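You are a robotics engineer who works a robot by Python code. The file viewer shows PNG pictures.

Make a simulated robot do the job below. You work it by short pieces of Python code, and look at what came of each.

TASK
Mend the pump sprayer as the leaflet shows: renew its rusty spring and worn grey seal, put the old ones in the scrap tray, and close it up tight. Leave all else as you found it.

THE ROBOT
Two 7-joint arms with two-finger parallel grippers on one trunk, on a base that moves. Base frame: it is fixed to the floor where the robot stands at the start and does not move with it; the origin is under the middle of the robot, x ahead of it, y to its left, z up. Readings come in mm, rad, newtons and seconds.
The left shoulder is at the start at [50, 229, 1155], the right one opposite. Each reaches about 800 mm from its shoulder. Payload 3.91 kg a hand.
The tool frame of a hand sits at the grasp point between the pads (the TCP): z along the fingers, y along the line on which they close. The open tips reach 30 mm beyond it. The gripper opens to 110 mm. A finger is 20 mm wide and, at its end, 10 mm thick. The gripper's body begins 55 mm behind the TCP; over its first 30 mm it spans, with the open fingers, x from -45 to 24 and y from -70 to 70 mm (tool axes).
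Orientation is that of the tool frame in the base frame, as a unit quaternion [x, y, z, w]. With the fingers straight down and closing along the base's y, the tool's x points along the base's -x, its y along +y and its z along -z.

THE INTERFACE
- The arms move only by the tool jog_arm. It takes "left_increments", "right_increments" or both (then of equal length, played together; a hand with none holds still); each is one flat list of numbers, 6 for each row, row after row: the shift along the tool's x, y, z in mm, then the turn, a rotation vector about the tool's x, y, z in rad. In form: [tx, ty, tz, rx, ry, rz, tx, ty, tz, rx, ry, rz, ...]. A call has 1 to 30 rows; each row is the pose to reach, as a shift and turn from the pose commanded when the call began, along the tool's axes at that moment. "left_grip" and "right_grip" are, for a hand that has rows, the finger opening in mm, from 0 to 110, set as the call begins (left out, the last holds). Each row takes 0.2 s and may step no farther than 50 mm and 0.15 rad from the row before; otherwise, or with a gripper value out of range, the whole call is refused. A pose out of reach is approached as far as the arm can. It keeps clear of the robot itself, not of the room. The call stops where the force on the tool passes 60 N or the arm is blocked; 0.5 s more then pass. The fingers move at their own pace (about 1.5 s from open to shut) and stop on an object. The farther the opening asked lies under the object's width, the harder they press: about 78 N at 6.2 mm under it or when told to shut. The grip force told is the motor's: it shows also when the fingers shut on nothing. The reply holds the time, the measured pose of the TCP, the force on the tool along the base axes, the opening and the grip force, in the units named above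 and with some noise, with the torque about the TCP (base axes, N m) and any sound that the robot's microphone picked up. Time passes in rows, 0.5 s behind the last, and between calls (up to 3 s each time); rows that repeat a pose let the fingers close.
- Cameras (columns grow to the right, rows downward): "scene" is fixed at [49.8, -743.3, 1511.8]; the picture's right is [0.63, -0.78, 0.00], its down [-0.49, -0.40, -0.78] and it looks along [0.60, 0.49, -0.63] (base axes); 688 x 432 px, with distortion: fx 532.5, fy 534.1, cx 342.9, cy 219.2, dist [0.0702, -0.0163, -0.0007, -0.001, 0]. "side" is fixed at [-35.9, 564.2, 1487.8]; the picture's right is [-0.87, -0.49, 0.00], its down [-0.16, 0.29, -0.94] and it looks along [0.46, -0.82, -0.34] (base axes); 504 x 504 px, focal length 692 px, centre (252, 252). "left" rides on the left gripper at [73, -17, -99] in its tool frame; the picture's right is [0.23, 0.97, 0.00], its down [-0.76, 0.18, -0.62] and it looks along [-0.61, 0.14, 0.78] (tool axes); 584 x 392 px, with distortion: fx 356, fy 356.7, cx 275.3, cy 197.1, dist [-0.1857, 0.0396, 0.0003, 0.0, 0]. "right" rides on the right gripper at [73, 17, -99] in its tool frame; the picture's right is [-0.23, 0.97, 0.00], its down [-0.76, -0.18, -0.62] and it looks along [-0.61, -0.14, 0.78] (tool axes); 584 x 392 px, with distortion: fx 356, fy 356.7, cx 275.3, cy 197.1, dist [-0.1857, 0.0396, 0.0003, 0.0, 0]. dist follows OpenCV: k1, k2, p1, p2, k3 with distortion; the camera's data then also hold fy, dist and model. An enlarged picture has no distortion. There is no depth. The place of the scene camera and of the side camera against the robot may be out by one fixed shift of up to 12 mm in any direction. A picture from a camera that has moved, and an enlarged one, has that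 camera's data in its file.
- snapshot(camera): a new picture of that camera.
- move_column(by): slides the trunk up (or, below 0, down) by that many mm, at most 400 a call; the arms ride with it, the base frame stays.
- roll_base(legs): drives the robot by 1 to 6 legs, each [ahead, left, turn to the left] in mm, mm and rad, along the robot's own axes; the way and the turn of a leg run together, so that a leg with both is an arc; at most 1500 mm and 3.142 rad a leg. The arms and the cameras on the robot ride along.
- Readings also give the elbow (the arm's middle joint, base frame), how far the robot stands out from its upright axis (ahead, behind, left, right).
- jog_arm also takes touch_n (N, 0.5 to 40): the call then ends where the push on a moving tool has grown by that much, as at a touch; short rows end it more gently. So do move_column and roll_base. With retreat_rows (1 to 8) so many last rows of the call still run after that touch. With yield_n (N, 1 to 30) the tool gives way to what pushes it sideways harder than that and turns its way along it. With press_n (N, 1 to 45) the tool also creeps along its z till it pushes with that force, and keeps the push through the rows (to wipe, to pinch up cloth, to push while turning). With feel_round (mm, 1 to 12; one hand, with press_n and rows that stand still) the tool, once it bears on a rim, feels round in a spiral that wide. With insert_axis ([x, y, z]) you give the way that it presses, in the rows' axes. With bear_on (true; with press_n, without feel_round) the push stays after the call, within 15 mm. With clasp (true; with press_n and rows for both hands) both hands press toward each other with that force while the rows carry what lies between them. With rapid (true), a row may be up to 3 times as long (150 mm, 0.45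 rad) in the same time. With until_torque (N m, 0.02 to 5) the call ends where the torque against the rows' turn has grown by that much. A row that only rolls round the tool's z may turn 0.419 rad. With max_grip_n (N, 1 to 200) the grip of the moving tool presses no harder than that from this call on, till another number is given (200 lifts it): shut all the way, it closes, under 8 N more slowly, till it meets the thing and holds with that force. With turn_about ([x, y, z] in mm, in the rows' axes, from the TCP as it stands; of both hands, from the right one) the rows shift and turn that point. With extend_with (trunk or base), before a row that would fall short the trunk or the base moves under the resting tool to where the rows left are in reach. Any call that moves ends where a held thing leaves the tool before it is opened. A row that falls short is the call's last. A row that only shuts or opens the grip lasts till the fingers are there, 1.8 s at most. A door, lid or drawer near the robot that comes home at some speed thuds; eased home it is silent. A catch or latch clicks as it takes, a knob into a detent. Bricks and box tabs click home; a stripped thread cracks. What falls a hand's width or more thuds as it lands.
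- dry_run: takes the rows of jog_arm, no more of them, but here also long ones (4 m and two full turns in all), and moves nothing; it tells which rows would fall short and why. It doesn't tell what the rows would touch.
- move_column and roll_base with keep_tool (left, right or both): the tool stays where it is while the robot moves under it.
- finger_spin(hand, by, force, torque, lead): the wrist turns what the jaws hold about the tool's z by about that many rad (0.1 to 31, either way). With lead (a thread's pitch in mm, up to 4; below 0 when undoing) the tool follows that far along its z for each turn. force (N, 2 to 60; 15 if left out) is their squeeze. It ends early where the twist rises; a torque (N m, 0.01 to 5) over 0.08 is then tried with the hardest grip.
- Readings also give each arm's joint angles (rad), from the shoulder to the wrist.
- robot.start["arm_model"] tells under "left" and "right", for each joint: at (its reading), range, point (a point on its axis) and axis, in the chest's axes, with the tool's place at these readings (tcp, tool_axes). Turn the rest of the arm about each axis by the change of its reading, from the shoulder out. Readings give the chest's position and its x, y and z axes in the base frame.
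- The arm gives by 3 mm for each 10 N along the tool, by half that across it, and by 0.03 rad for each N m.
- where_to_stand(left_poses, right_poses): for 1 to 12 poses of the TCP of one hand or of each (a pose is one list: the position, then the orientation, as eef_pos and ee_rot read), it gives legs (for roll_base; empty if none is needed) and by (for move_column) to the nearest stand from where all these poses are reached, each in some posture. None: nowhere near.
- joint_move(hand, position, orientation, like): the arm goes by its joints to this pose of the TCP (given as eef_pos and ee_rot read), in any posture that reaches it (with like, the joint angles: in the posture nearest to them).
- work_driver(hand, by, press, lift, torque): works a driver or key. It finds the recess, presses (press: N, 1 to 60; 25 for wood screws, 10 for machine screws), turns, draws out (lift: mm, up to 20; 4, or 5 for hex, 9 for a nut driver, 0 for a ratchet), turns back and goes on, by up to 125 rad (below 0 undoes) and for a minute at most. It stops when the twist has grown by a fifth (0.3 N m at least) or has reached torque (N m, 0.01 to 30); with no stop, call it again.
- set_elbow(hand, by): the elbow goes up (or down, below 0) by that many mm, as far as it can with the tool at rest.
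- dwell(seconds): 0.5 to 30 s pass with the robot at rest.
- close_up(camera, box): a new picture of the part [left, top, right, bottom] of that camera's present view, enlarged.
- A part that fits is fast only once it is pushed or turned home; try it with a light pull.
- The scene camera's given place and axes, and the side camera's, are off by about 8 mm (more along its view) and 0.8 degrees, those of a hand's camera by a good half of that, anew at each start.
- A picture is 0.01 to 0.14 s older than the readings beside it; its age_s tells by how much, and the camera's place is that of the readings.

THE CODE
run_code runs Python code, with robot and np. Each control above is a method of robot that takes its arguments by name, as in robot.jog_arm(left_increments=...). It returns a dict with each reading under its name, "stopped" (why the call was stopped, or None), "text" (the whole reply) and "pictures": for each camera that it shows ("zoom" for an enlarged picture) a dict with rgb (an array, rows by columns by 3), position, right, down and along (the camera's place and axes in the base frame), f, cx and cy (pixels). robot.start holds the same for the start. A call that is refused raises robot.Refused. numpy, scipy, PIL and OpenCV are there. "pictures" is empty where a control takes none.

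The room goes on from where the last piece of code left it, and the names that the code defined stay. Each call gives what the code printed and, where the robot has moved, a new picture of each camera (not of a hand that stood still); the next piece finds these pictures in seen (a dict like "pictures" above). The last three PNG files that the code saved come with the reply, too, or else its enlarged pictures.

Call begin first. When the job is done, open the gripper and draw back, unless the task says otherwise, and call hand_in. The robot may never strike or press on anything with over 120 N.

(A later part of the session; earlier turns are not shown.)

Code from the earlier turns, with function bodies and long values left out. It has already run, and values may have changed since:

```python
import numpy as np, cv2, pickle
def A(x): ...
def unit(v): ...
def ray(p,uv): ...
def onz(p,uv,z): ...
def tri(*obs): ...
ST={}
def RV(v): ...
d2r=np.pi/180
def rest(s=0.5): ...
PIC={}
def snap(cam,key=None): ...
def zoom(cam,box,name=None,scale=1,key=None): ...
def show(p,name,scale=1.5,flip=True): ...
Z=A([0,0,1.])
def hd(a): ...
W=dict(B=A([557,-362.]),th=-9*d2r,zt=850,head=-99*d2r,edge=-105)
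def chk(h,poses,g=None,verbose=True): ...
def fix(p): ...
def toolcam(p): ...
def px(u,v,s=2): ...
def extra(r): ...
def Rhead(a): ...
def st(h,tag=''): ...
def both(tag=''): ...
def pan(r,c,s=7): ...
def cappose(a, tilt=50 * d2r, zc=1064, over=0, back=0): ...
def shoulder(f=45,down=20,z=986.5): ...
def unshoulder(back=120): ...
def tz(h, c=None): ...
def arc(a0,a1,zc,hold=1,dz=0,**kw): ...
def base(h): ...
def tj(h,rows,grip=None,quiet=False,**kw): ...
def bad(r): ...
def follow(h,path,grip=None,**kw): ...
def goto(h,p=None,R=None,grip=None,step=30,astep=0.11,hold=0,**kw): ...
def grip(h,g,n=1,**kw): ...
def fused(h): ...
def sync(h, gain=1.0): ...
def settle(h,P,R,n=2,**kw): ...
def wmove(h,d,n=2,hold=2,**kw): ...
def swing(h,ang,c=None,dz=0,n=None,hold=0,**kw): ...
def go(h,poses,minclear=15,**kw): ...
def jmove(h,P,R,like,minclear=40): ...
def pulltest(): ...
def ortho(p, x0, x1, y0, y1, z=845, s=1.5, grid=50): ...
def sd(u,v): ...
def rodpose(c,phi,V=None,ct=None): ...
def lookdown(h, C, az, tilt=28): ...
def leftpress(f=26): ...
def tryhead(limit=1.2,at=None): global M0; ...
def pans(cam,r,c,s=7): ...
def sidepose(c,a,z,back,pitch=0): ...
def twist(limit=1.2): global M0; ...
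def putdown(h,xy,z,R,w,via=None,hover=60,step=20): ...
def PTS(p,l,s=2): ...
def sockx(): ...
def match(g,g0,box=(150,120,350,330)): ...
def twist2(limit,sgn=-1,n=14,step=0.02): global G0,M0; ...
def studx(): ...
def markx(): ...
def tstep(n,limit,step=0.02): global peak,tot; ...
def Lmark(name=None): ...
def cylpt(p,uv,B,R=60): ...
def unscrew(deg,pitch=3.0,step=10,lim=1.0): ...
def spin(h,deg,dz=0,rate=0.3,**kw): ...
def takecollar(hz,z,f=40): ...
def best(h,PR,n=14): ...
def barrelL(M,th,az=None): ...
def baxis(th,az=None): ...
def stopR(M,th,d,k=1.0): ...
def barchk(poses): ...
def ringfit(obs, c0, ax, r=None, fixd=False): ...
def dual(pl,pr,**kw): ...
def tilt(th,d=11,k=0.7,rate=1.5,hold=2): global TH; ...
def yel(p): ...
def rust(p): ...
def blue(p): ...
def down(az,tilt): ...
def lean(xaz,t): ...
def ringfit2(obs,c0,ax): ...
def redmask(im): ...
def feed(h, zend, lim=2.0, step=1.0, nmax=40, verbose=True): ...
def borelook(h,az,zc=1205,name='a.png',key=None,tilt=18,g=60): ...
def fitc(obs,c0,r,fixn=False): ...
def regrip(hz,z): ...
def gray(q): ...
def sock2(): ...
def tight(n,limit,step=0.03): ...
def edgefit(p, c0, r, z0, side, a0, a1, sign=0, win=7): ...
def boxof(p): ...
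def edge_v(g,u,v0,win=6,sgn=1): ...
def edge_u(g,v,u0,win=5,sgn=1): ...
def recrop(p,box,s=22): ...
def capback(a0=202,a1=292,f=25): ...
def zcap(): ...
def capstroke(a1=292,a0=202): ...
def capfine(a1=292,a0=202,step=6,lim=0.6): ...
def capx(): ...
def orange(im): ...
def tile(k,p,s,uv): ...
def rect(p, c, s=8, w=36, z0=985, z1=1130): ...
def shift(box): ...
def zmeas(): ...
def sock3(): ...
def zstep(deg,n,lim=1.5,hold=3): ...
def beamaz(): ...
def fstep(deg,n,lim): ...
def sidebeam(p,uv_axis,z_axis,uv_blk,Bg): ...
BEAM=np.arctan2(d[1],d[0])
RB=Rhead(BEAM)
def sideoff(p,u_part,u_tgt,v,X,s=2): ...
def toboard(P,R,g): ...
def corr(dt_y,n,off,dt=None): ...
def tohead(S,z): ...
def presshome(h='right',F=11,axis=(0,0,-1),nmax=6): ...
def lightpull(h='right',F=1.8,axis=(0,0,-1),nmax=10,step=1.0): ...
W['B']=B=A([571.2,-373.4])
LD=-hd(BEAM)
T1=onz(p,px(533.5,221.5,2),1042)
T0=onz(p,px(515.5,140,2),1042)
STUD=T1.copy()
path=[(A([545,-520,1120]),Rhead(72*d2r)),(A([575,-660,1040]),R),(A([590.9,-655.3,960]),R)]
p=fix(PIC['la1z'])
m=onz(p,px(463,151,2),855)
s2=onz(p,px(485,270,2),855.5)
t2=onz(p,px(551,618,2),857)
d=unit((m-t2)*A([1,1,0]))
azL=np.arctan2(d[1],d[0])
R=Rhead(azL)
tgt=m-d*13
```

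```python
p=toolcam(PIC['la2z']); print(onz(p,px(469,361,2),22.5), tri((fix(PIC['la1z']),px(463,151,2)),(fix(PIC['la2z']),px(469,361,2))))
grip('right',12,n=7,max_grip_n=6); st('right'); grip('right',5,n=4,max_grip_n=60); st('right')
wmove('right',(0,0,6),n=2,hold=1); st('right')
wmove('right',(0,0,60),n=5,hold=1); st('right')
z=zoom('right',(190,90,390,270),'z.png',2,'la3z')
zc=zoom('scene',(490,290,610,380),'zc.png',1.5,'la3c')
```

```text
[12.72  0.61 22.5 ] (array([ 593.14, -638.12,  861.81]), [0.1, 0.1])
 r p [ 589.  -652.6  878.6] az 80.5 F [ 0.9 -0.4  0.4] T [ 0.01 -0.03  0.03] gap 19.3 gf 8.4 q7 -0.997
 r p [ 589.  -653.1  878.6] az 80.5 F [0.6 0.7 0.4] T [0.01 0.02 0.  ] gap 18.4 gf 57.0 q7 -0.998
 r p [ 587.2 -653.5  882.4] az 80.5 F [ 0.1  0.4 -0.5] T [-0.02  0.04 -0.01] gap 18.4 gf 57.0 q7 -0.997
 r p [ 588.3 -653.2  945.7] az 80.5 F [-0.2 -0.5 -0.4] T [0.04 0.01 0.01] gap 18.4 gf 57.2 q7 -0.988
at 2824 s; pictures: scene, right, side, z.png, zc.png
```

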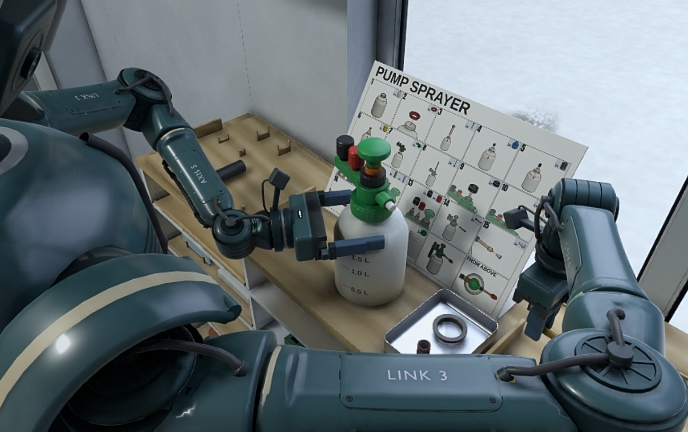

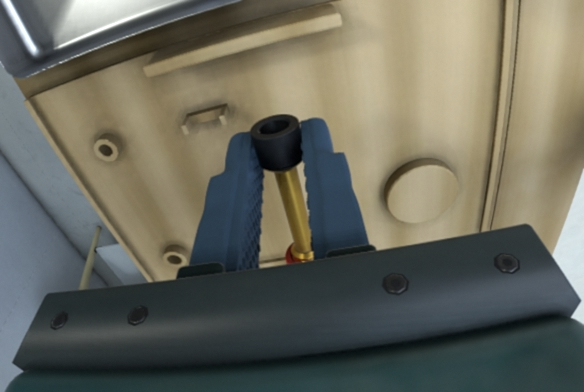

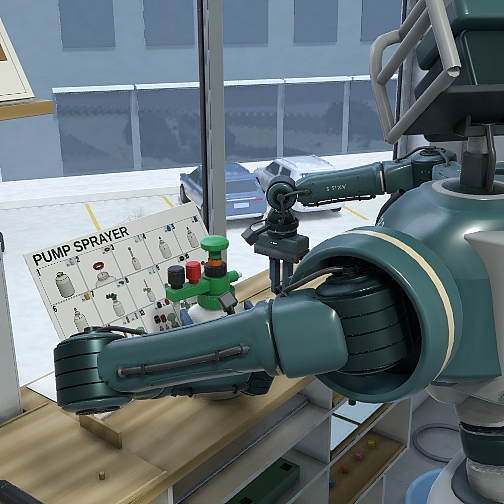

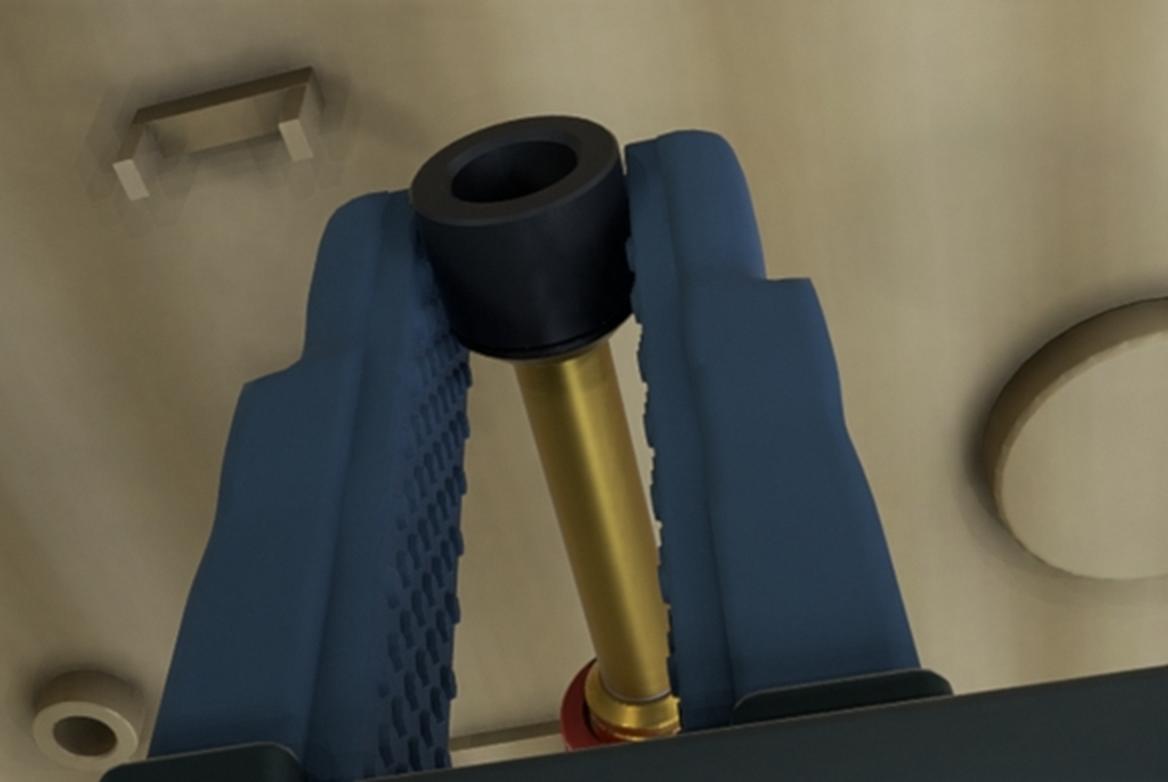

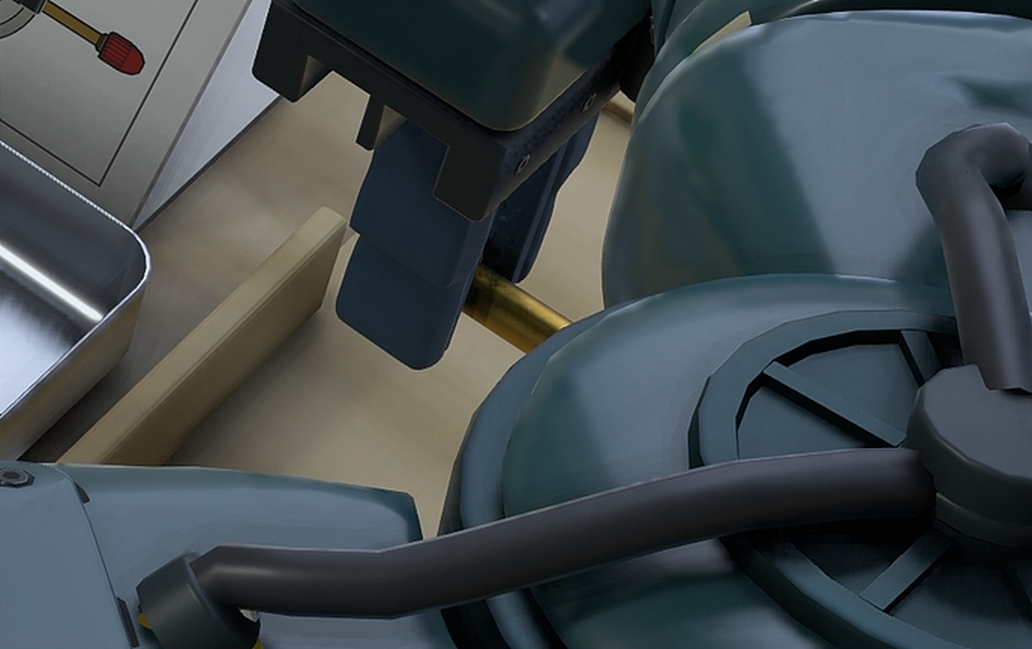

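```python
P1=STUD+LD*33; P1[2]=1064.5
path=[(A([575,-660,1040]),base('right')[1]),(A([535,-530,1070]),RB),(P1+LD*25,RB),(P1,RB)]
chk('right',path); go('right',path,minclear=10)
settle('right',P1,RB); both()
z=zoom('right',(180,30,380,164),'z.png',2,'la4')
zs=zoom('side',(220,250,290,320),'zs.png',2,'la4s')
zl=zoom('left',(380,0,584,137),'zl.png',2,'la4l')
```

```text
chk [ 575. -660. 1040.] clear 65 fing/fence ikerr 0 [ 1.76  0.89 -1.71  1.46 -1.45  1.6  -0.98]
  chk [ 535. -530. 1070.] clear 43 cam/knob ikerr 0 [ 1.83  0.76 -1.67  1.75 -1.37  1.62 -0.36]
  chk [ 531. -479. 1064.] clear 22 cam/knob ikerr 0 [ 1.82  0.65 -1.67  1.77 -1.36  1.59 -0.23]
  chk [ 540. -456. 1064.] clear 22 cam/knob ikerr 0 [ 1.82  0.57 -1.66  1.72 -1.36  1.58 -0.2 ]
 r p [ 540.7 -454.8 1064.6] az 68.6 F [-0.3  0.2  0.6] T [ 0.01 -0.01  0.  ] gap 18.4 gf 57.0 q7 -0.204
      left F [ 0.8 -0.1 13.4] T [-0.26 -0.15  0.  ] 105.4 27.9 [ 555.6 -358.3  984.9]
at 2831 s; pictures: scene, right, side, z.png, zs.png, zl.png
```

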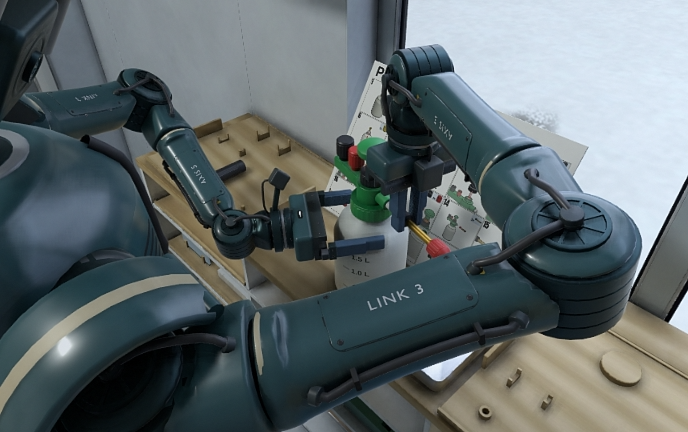

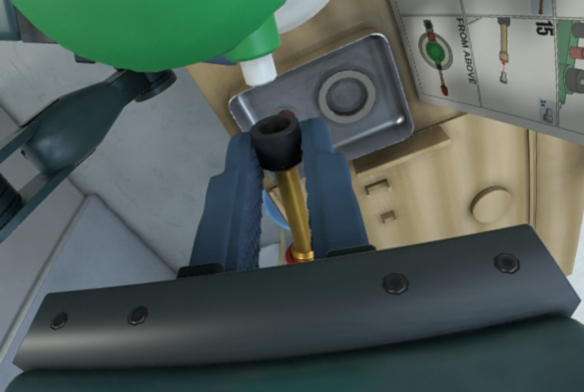

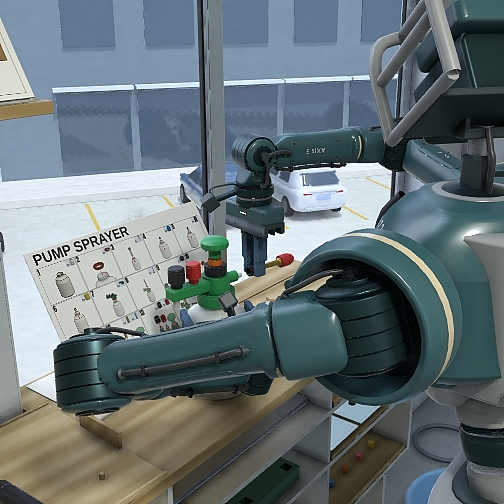

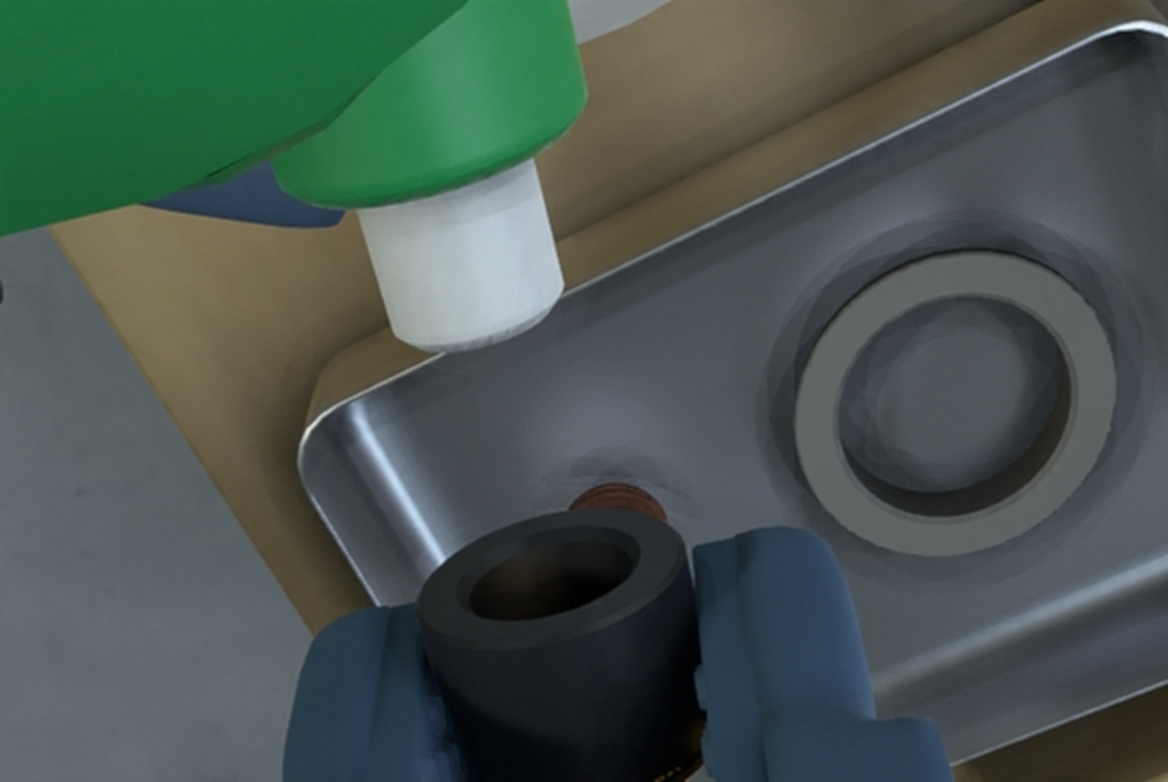

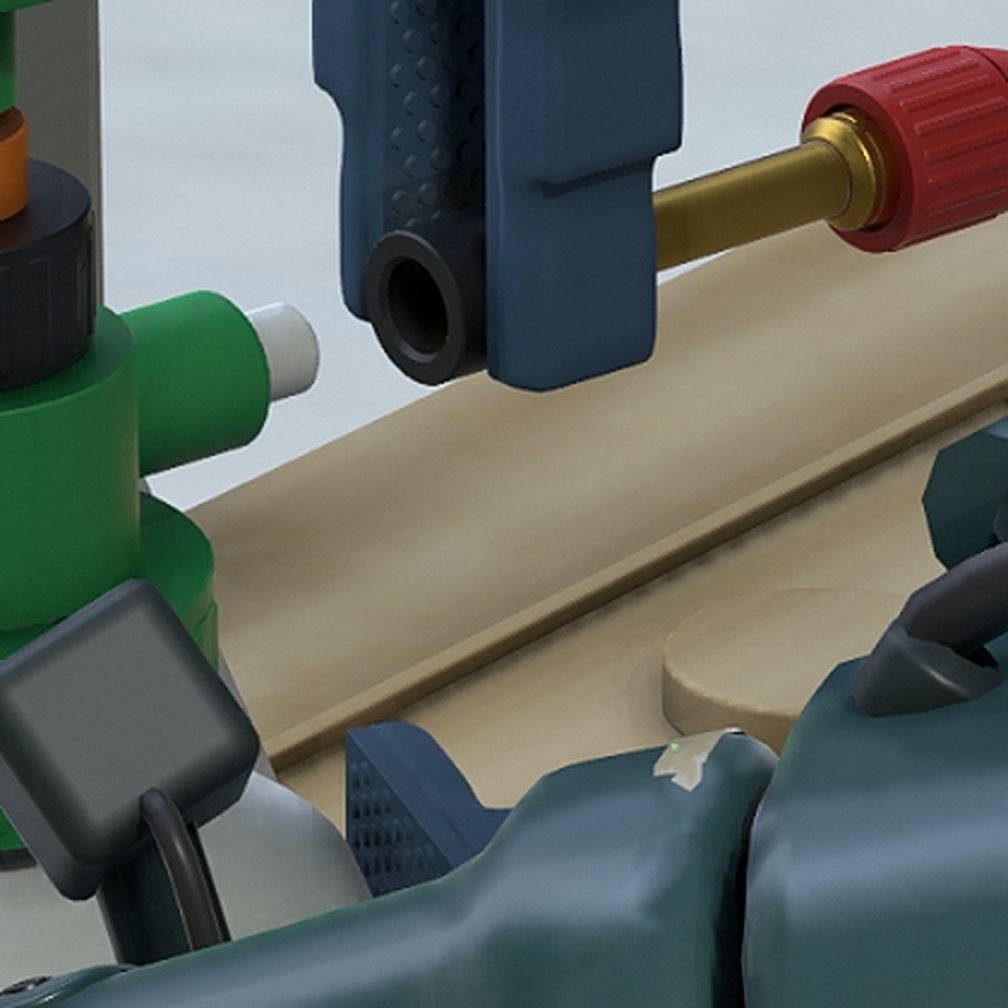

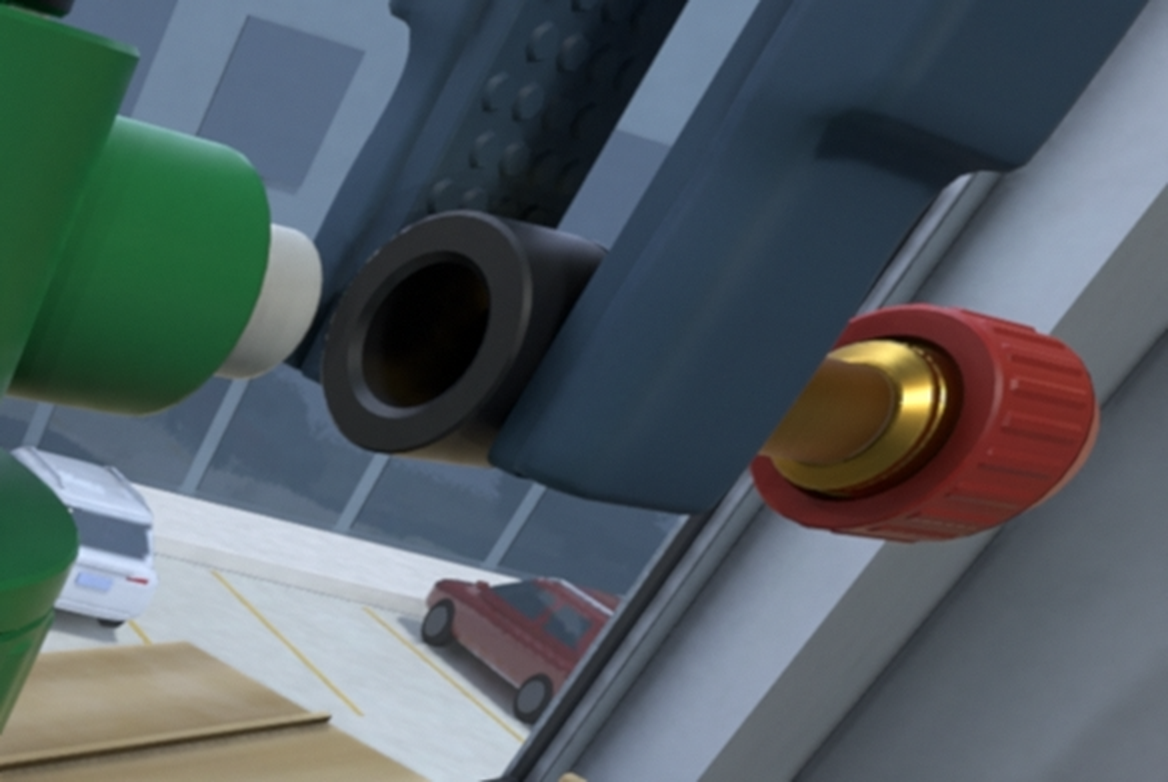

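```python
pr,pl,ps=fix(PIC['la4']),fix(PIC['la4l']),fix(PIC['la4s'])
Lat=hd(BEAM+np.pi/2); Fr=A([-LD,Lat,Z])
res={}
for nm,a,b,c in[('stud',(478,310),(263,302),(294,349)),('mouth',(552,578),(428,330),(416,306))]:
    for tag,obs in(('RL',[(pr,px(*a,2)),(pl,px(*b,2))]),('RS',[(pr,px(*a,2)),(ps,px(*c,2))])):
        X,e=tri(*obs); res[nm+tag]=X; print(nm,tag,X,e)
for t in('RL','RS'): print(t,Fr@(res['stud'+t]-res['mouth'+t]))
# far end of tube
P,R=fused('right'); pt=toolcam(PIC['la3z']); 
print('tool', onz(pt,px(517,169,2),22.5), onz(pt,px(631,676,2),21))
n=Lat; 
for p_,uv,t in((pl,(845,410),'RL'),(ps,(832,181),'RS')):
    o,d=ray(p_,px(*uv,2)); M0=res['mouth'+t]; X=o+d*((M0-o)@n)/(d@n); v=Fr@(X-M0); print(t,v,np.degrees(np.arctan2(v[2],-v[0])))
```

```text
stud RL [ 551.94 -425.1  1042.42] [0.1, 0.1]
stud RS [ 551.81 -425.3  1041.46] [0.1, 0.1]
mouth RL [ 544.68 -443.99 1042.97] [0.4, 0.4]
mouth RS [ 545.04 -443.95 1042.23] [0.2, 0.2]
RL [20.23  0.16 -0.56]
RS [19.84  0.52 -0.77]
tool [12.41  0.31 22.5 ] [-55.85  -1.18  21.  ]
RL [-68.06   0.     1.53] 1.2911001371393003
RS [-68.24   0.     0.45] 0.37838331514017287
at 2831 s; pictures: none, as the robot has not moved
```

```python
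P,R=base('right'); mt=A([12.4,0.3,22.2]); Mw=P+R@mt
R2=R@RV(A([0,0.9,-0.9])*d2r); Mw2=Mw+Fr.T@A([17,0.3,-0.65])
goto('right',Mw2-R2@mt,R2,step=4,hold=3); st('right')
z=zoom('right',(200,70,360,177),'z.png',2,'la5')
zs=zoom('side',(222,258,262,298),'zs.png',2,'la5s')
zl=zoom('left',(390,0,520,87),'zl.png',2,'la5l')
```

```text
r p [ 545.9 -441.5 1063.2] az 69.1 F [-0.2  0.2  0.8] T [0.02 0.01 0.01] gap 18.4 gf 57.1 q7 -0.199
at 2833 s; pictures: scene, right, side, z.png, zs.png, zl.png
```

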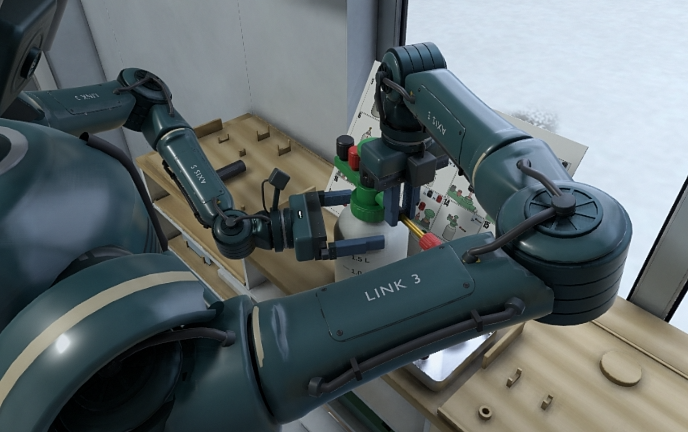

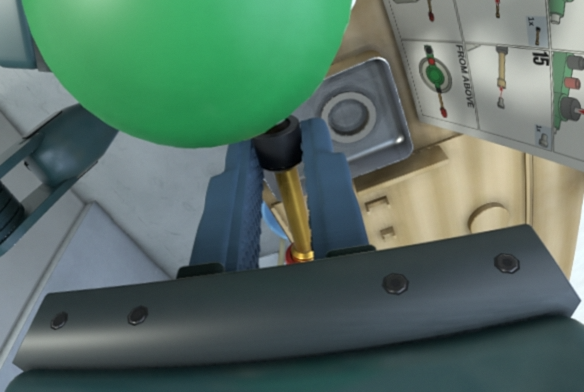

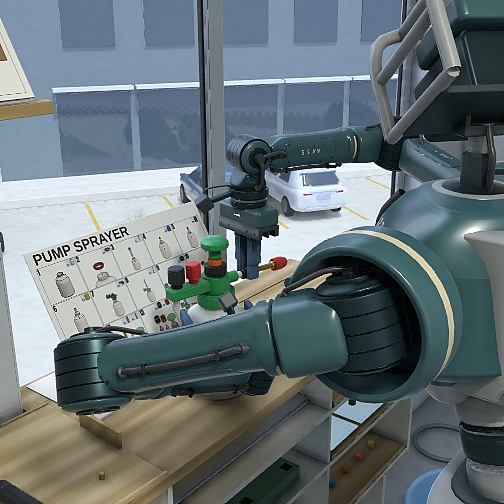

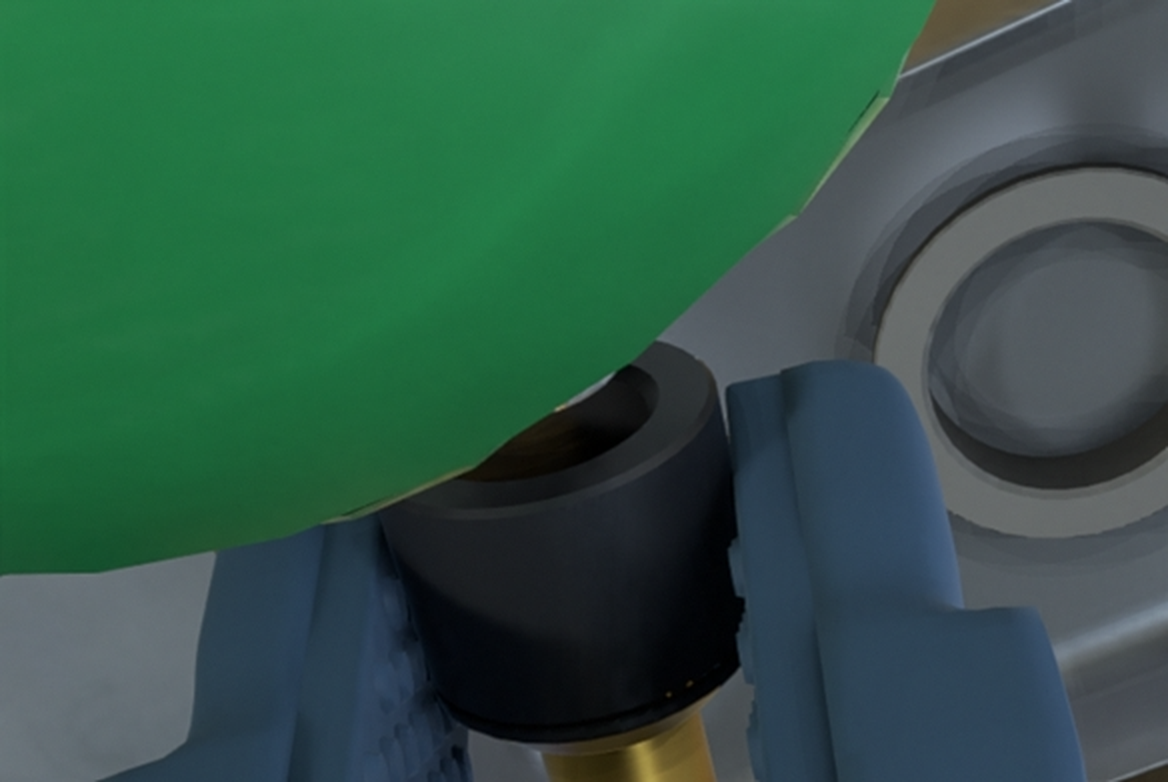

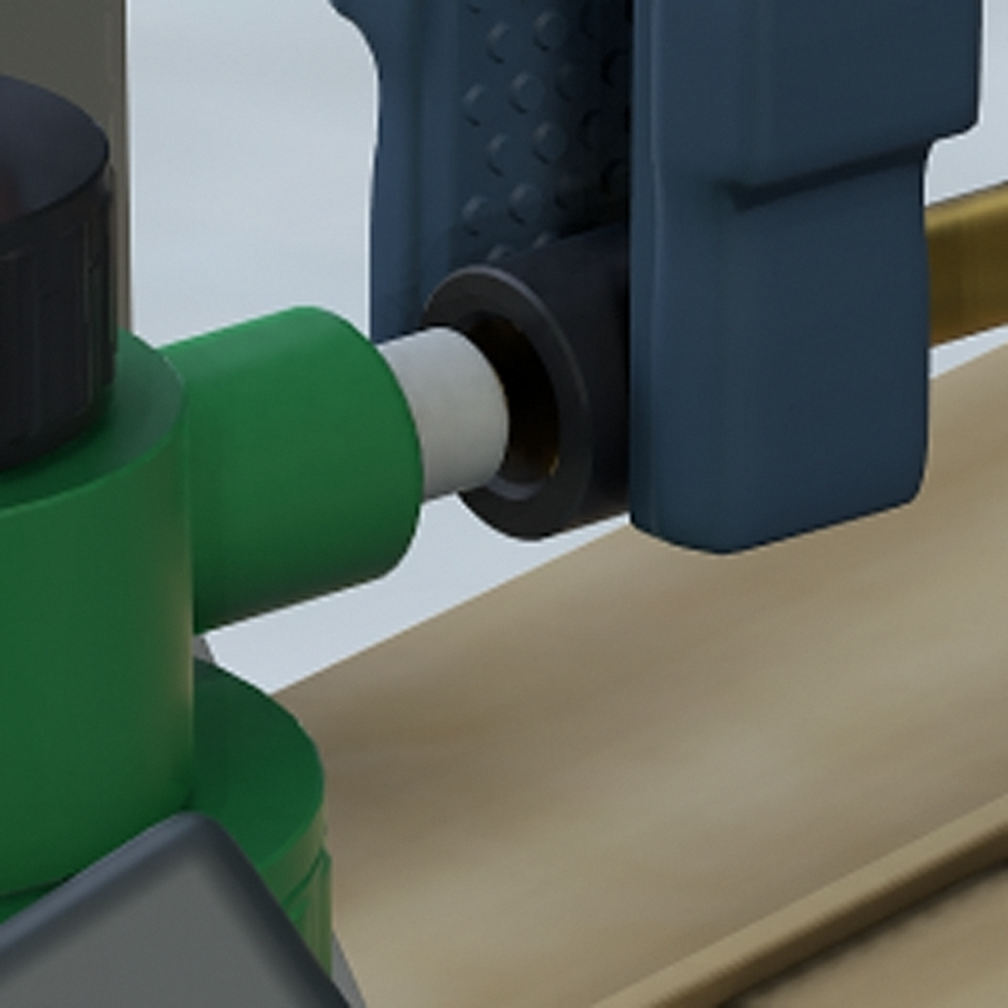

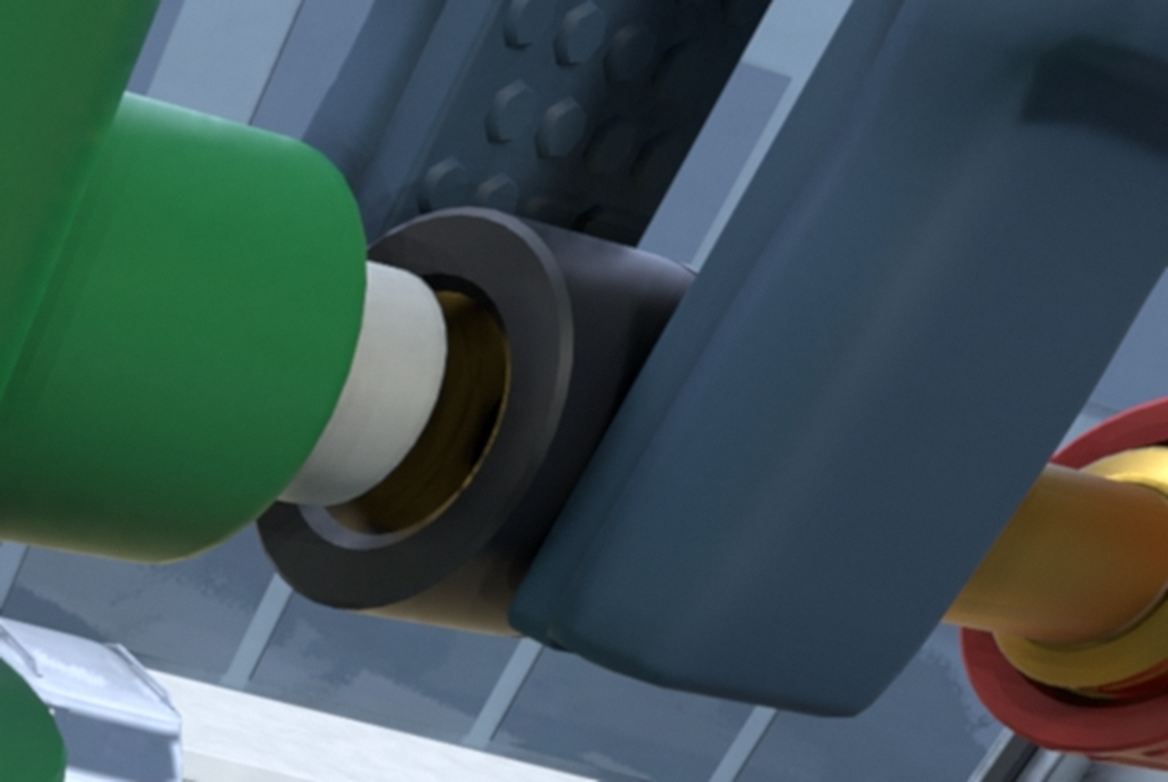

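```python
grip('left',92,n=4,max_grip_n=45); rest(); both()
leftpress(20); both()
wmove('right',(0,0,0.5),n=1,hold=2)
zs=zoom('side',(222,258,262,298),'zs.png',2,'la5s')
zl=zoom('left',(390,0,520,87),'zl.png',2,'la5l')
```

```text
 r p [ 546.  -441.6 1063.2] az 69.1 F [-0.6 -1.1 -0.2] T [-0.01 -0.04  0.03] gap 18.4 gf 56.7 q7 -0.199
      left F [-0.5  0.2 13. ] T [-0.21 -0.03 -0.01] 105.4 45.4 [ 555.5 -358.3  984.9]
 r p [ 544.7 -440.4 1065. ] az 69.1 F [-0.5  0.1  0.4] T [0.01 0.03 0.03] gap 18.4 gf 57.5 q7 -0.199
      left F [-0.1  2.3 24.2] T [-0.25 -0.1  -0.02] 105.0 45.1 [ 555.3 -358.3  984.6]
at 2838 s; pictures: scene, left, side, zs.png, zl.png
```

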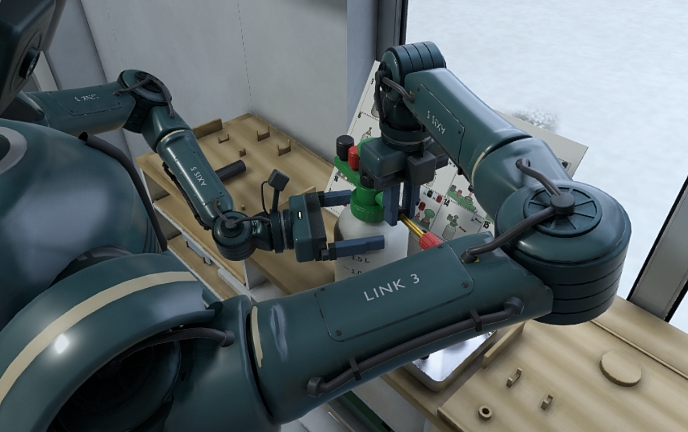

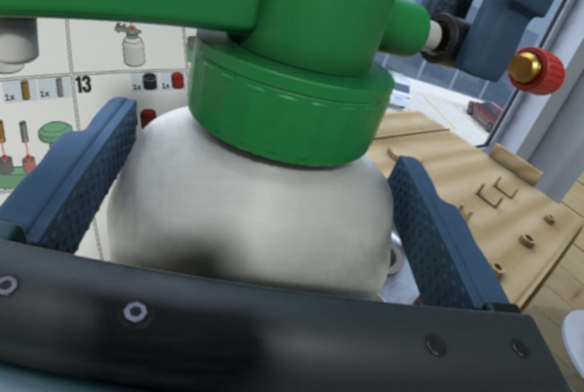

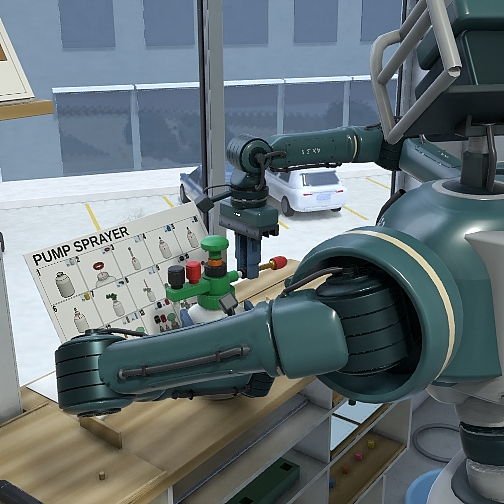

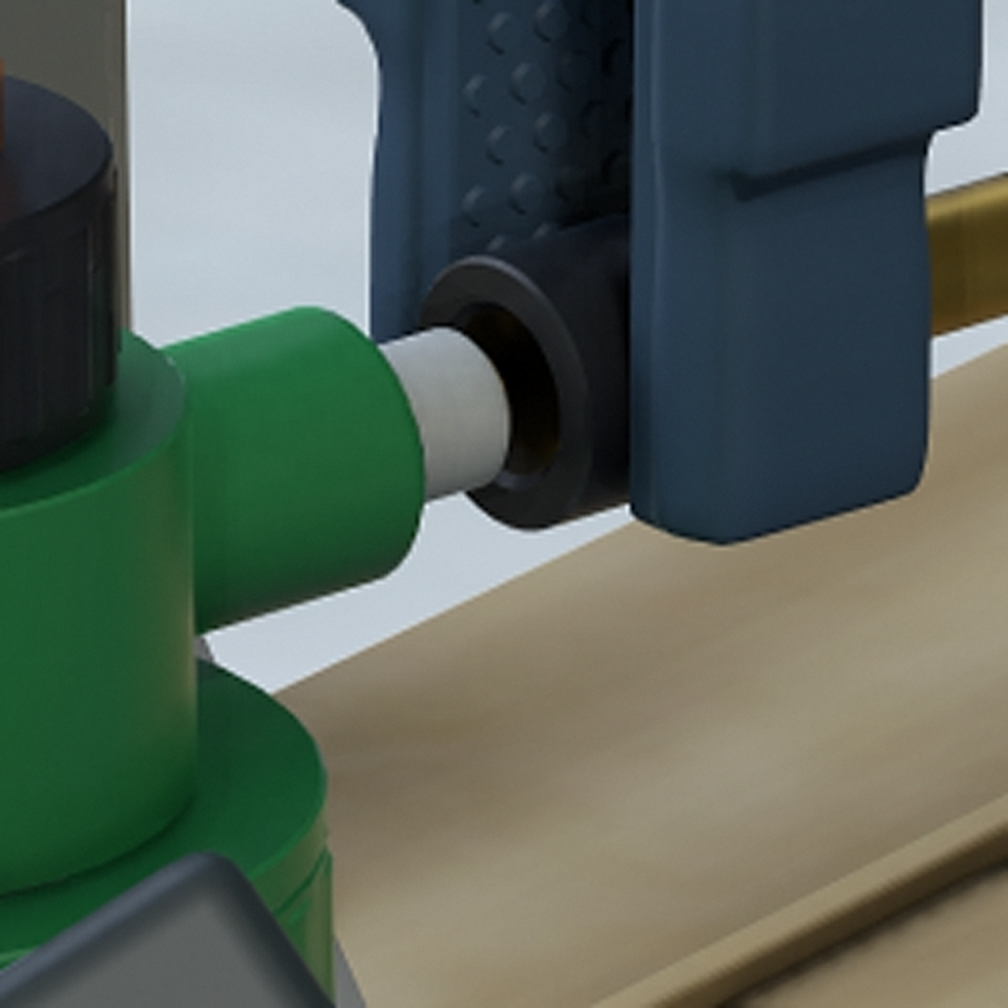

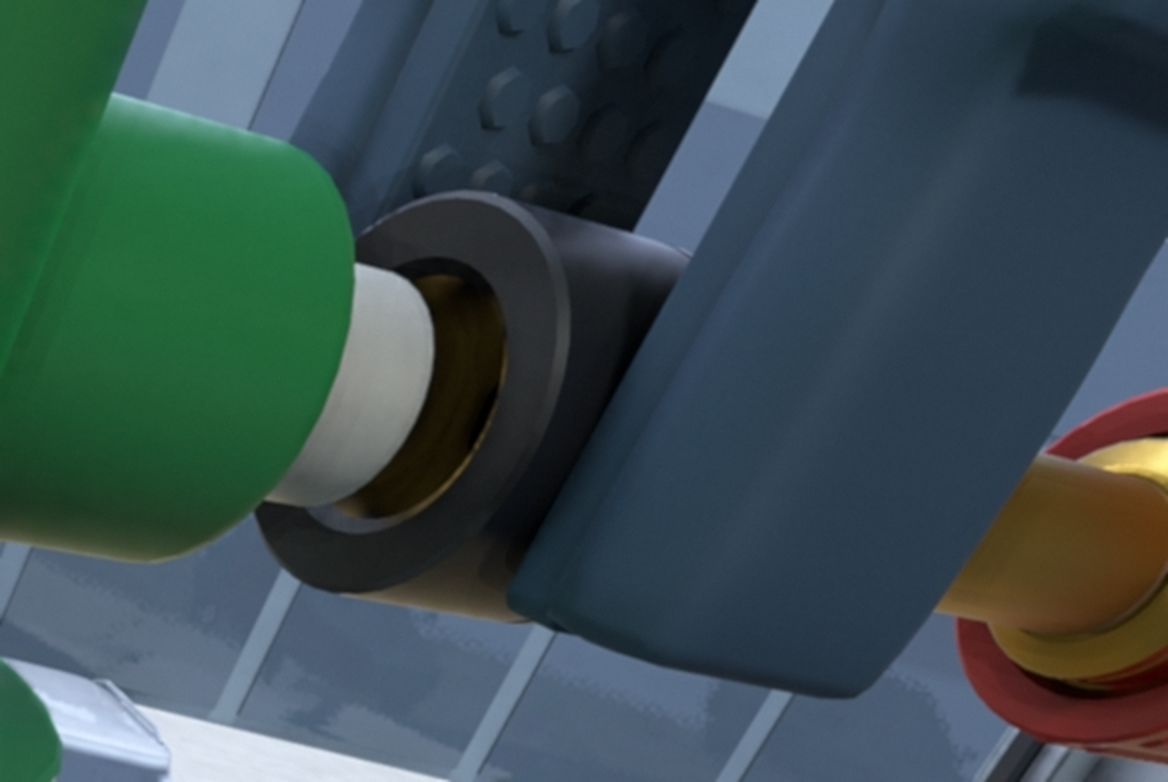

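```python
def feedax(h,ax,dist,step=1.3,lim=16,side=4.5,Fr=None):
    ax=A(ax); tot=0
    while tot<dist:
        r=wmove(h,ax*step,n=1,hold=2); tot+=step
        F=A(ST[h+'_force']); fa=-F@ax; fs=F+fa*ax
        print('  %.1f'%tot,A(ST[h+'_eef_pos']),'ax %.1f'%fa,'side',fs.round(1),ST[h+'_wrist_torque'])
        if r['stopped'] or fa>lim or np.linalg.norm(fs)>side or any('heard' in l for l in extra(r)): break
    return tot
wmove('right',(0,0,-0.3),n=1,hold=1)
feedax('right',-LD,22); both()
zs=zoom('side',(222,258,262,298),'zs.png',2,'la6s')
zl=zoom('left',(390,0,520,87),'zl.png',2,'la6l')
```

```text
1.3 [ 546.4 -439.6 1064.1] ax 0.4 side [ 0.6 -0.3 -0.5] [0.04, 0.02, 0.03]
  2.6 [ 545.3 -438.  1064.9] ax -0.3 side [ 0.5 -0.2 -0.1] [0.0, 0.0, 0.03]
  3.9 [ 545.5 -437.9 1064.7] ax 0.1 side [-0.3  0.1  0. ] [-0.04, -0.01, 0.02]
  5.2 [ 546.9 -435.2 1064.4] ax -0.2 side [ 1.3 -0.5  0.6] [0.0, -0.03, 0.02]
  6.5 [ 547.3 -434.8 1063. ] ax 0.3 side [ 1.5 -0.6 -1.4] [-0.04, -0.04, -0.04]
  7.8 [ 548.3 -434.1 1063.6] ax 1.3 side [ 1.1 -0.4 -1.7] [-0.02, -0.04, -0.06]
  9.1 [ 547.9 -431.5 1064.4] ax 0.2 side [ 1.3 -0.5 -0.4] [0.01, 0.0, 0.01]
  10.4 [ 549.7 -431.2 1063.8] ax -0.2 side [ 0.6 -0.3 -1.8] [-0.02, -0.02, -0.02]
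  11.7 [ 550.9 -429.4 1063.9] ax 0.2 side [ 0.1 -0.  -2.7] [-0.02, 0.01, 0.02]
  13.0 [ 551.  -429.  1063.9] ax 0.7 side [-0.6  0.2 -2.5] [0.02, 0.02, -0.01]
  14.3 [ 550.3 -428.  1063.4] ax 1.5 side [ 0.  -0.  -2.9] [-0.03, 0.01, 0.01]
  ! right ['heard: snap']
  15.6 [ 550.4 -428.1 1063.2] ax 4.2 side [ 0.9 -0.4 -2.8] [-0.04, -0.03, 0.07]
 r p [ 550.4 -428.1 1063.2] az 69.1 F [-0.6 -4.3 -2.8] T [-0.04 -0.03  0.07] gap 18.4 gf 57.2 q7 -0.19
      left F [ 0.1  2.9 23.7] T [-0.34 -0.15 -0.03] 105.0 44.8 [ 555.3 -358.3  984.6]
at 2846 s; pictures: scene, right, side, zs.png, zl.png
```

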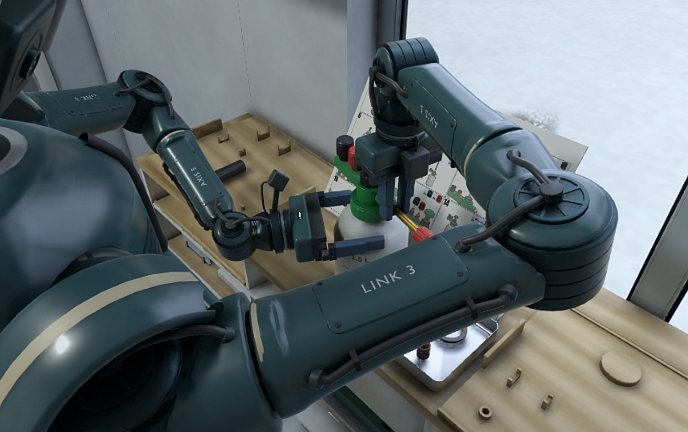

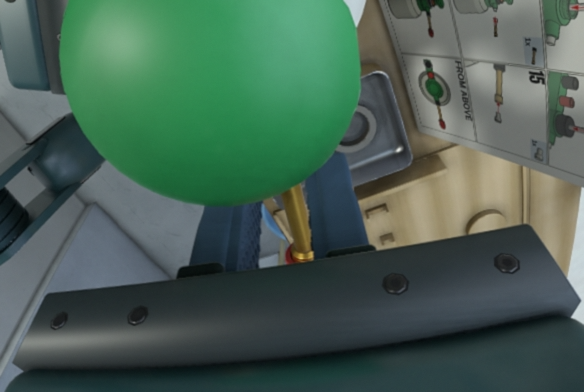

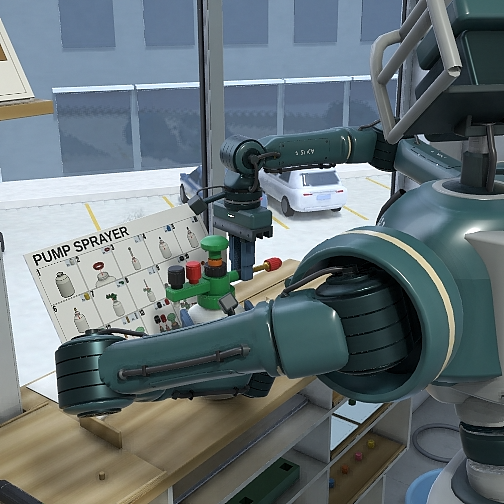

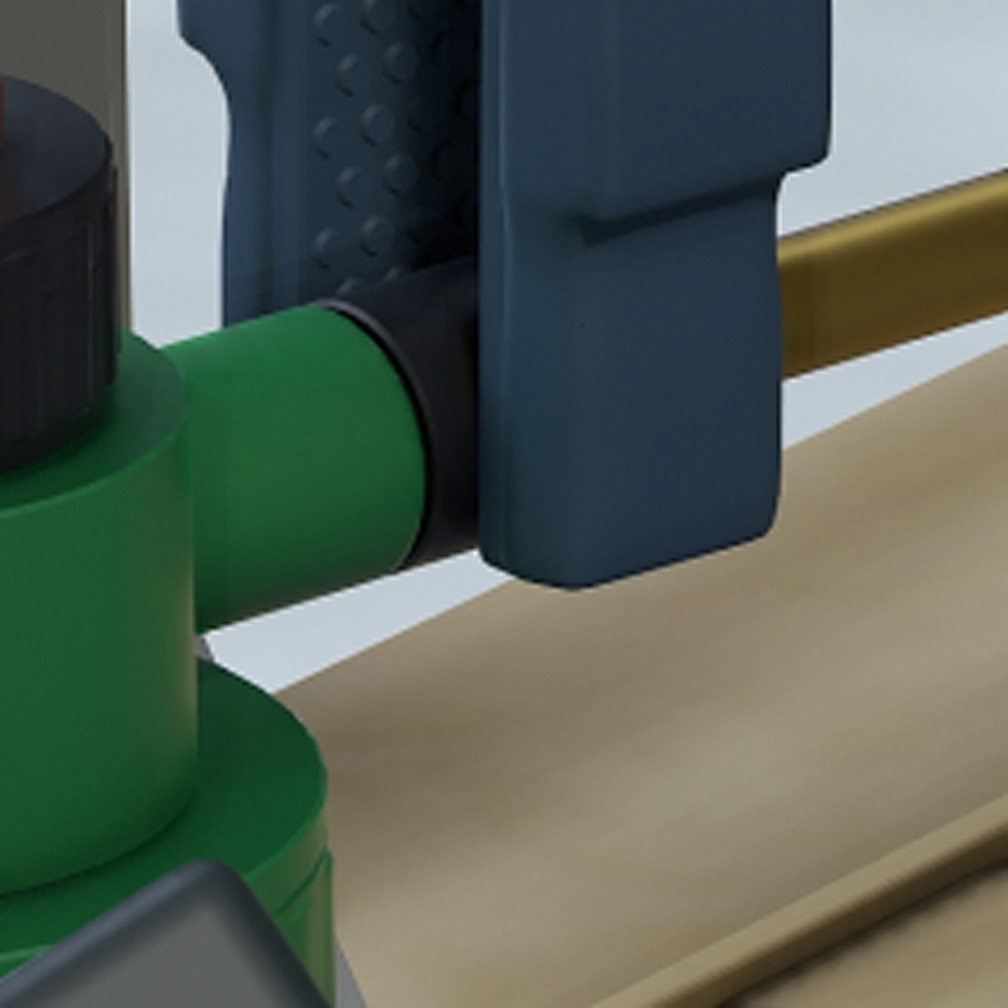

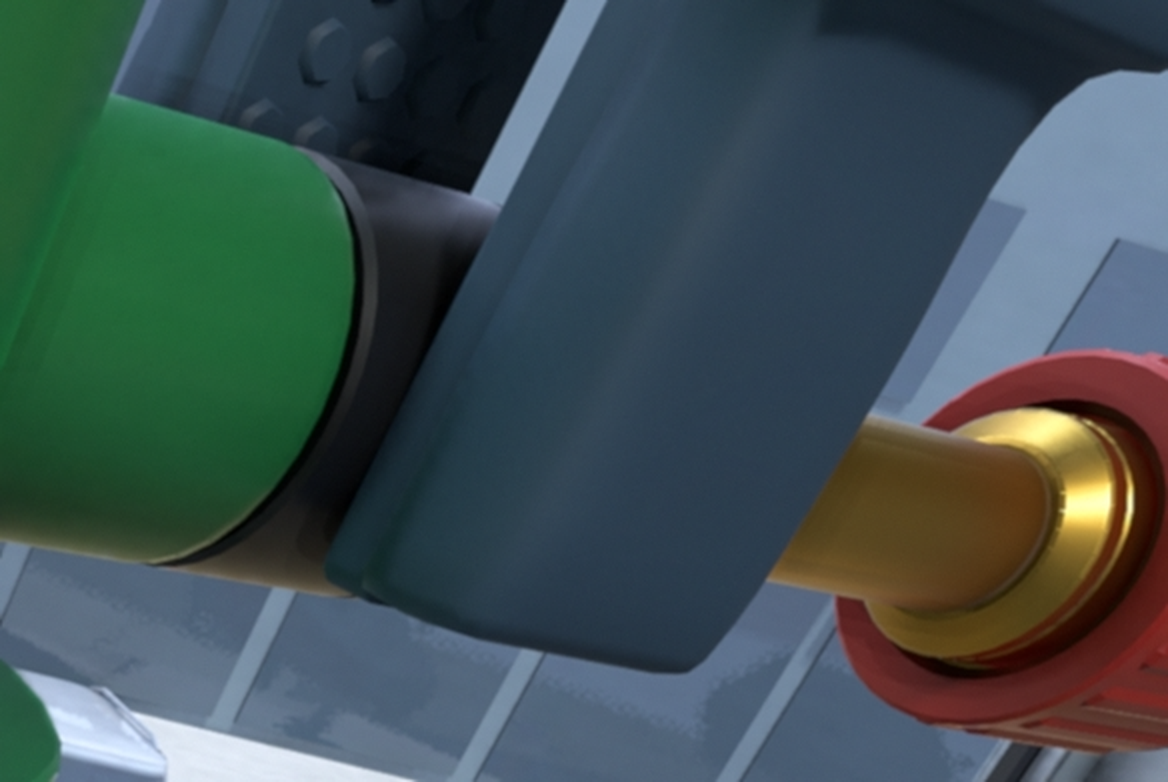

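```python
wmove('right',(0,0,-0.8),n=1,hold=1)
presshome(F=10,axis=-LD,nmax=4); both()
lightpull(F=4,axis=-LD,nmax=9)
presshome(F=1,axis=-LD,nmax=5)
r=grip('right',24,n=5,max_grip_n=6); print(extra(r)); grip('right',34,n=2); st('right')
wmove('right',LD*6,n=2); wmove('right',LD*10+Z*45,n=5,hold=1); wmove('right',LD*10+Z*80,n=4,hold=1); both()
zs=zoom('side',(195,235,295,335),'zs.png',2,'la7s')
zc=zoom('scene',(325,125,455,255),'zc.png',2,'la7c')
```

```text
push [550.6, -428.0, 1063.2] [-1.8, -7.3, -0.7]
   push [550.6, -427.8, 1063.2] [-2.6, -7.1, 0.3]
   push [549.8, -427.3, 1065.3] [-2.7, -10.2, -0.9]
 r p [ 549.8 -427.3 1065.3] az 69.2 F [ -2.7 -10.2  -0.9] T [-0.14 -0.07  0.13] gap 18.4 gf 57.0 q7 -0.19
      left F [ 1.   4.8 22.7] T [-0.56 -0.11 -0.08] 105.0 45.0 [ 555.9 -357.8  985.3]
   pull [549.8, -427.6, 1065.1] [-2.2, -8.2, 0.3]
   pull [550.6, -426.7, 1063.5] [-0.9, -4.6, -0.6]
   pull [550.6, -426.7, 1063.5] [-1.9, -3.8, -0.9]
   pull [550.5, -426.7, 1063.4] [0.0, -2.8, -0.9]
   pull [550.4, -426.9, 1063.4] [1.4, 0.0, 0.2]
   pull [550.3, -427.1, 1063.4] [1.8, 1.7, 0.6]
   pull [550.6, -426.7, 1064.6] [2.6, 3.3, 0.7]
   push [550.6, -426.7, 1064.6] [3.2, 1.5, 0.4]
   push [550.6, -426.5, 1064.6] [1.2, -2.7, 1.0]
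[]
 r p [ 549.2 -428.2 1064. ] az 69.1 F [ 0.5 -0.1 -0.5] T [-0.01 -0.02 -0.04] gap 33.4 gf 0.2 q7 -0.188
 r p [ 542.3 -452.9 1187.6] az 69.1 F [-0.2  0.2 -0.7] T [ 0.03  0.01 -0.02] gap 33.4 gf 0.0 q7 -0.274
      left F [ 0.7  1.3 23.5] T [-0.35 -0.18  0.03] 105.0 44.7 [ 554.1 -359.4  983.7]
at 2864 s; pictures: scene, right, side, zs.png, zc.png
```

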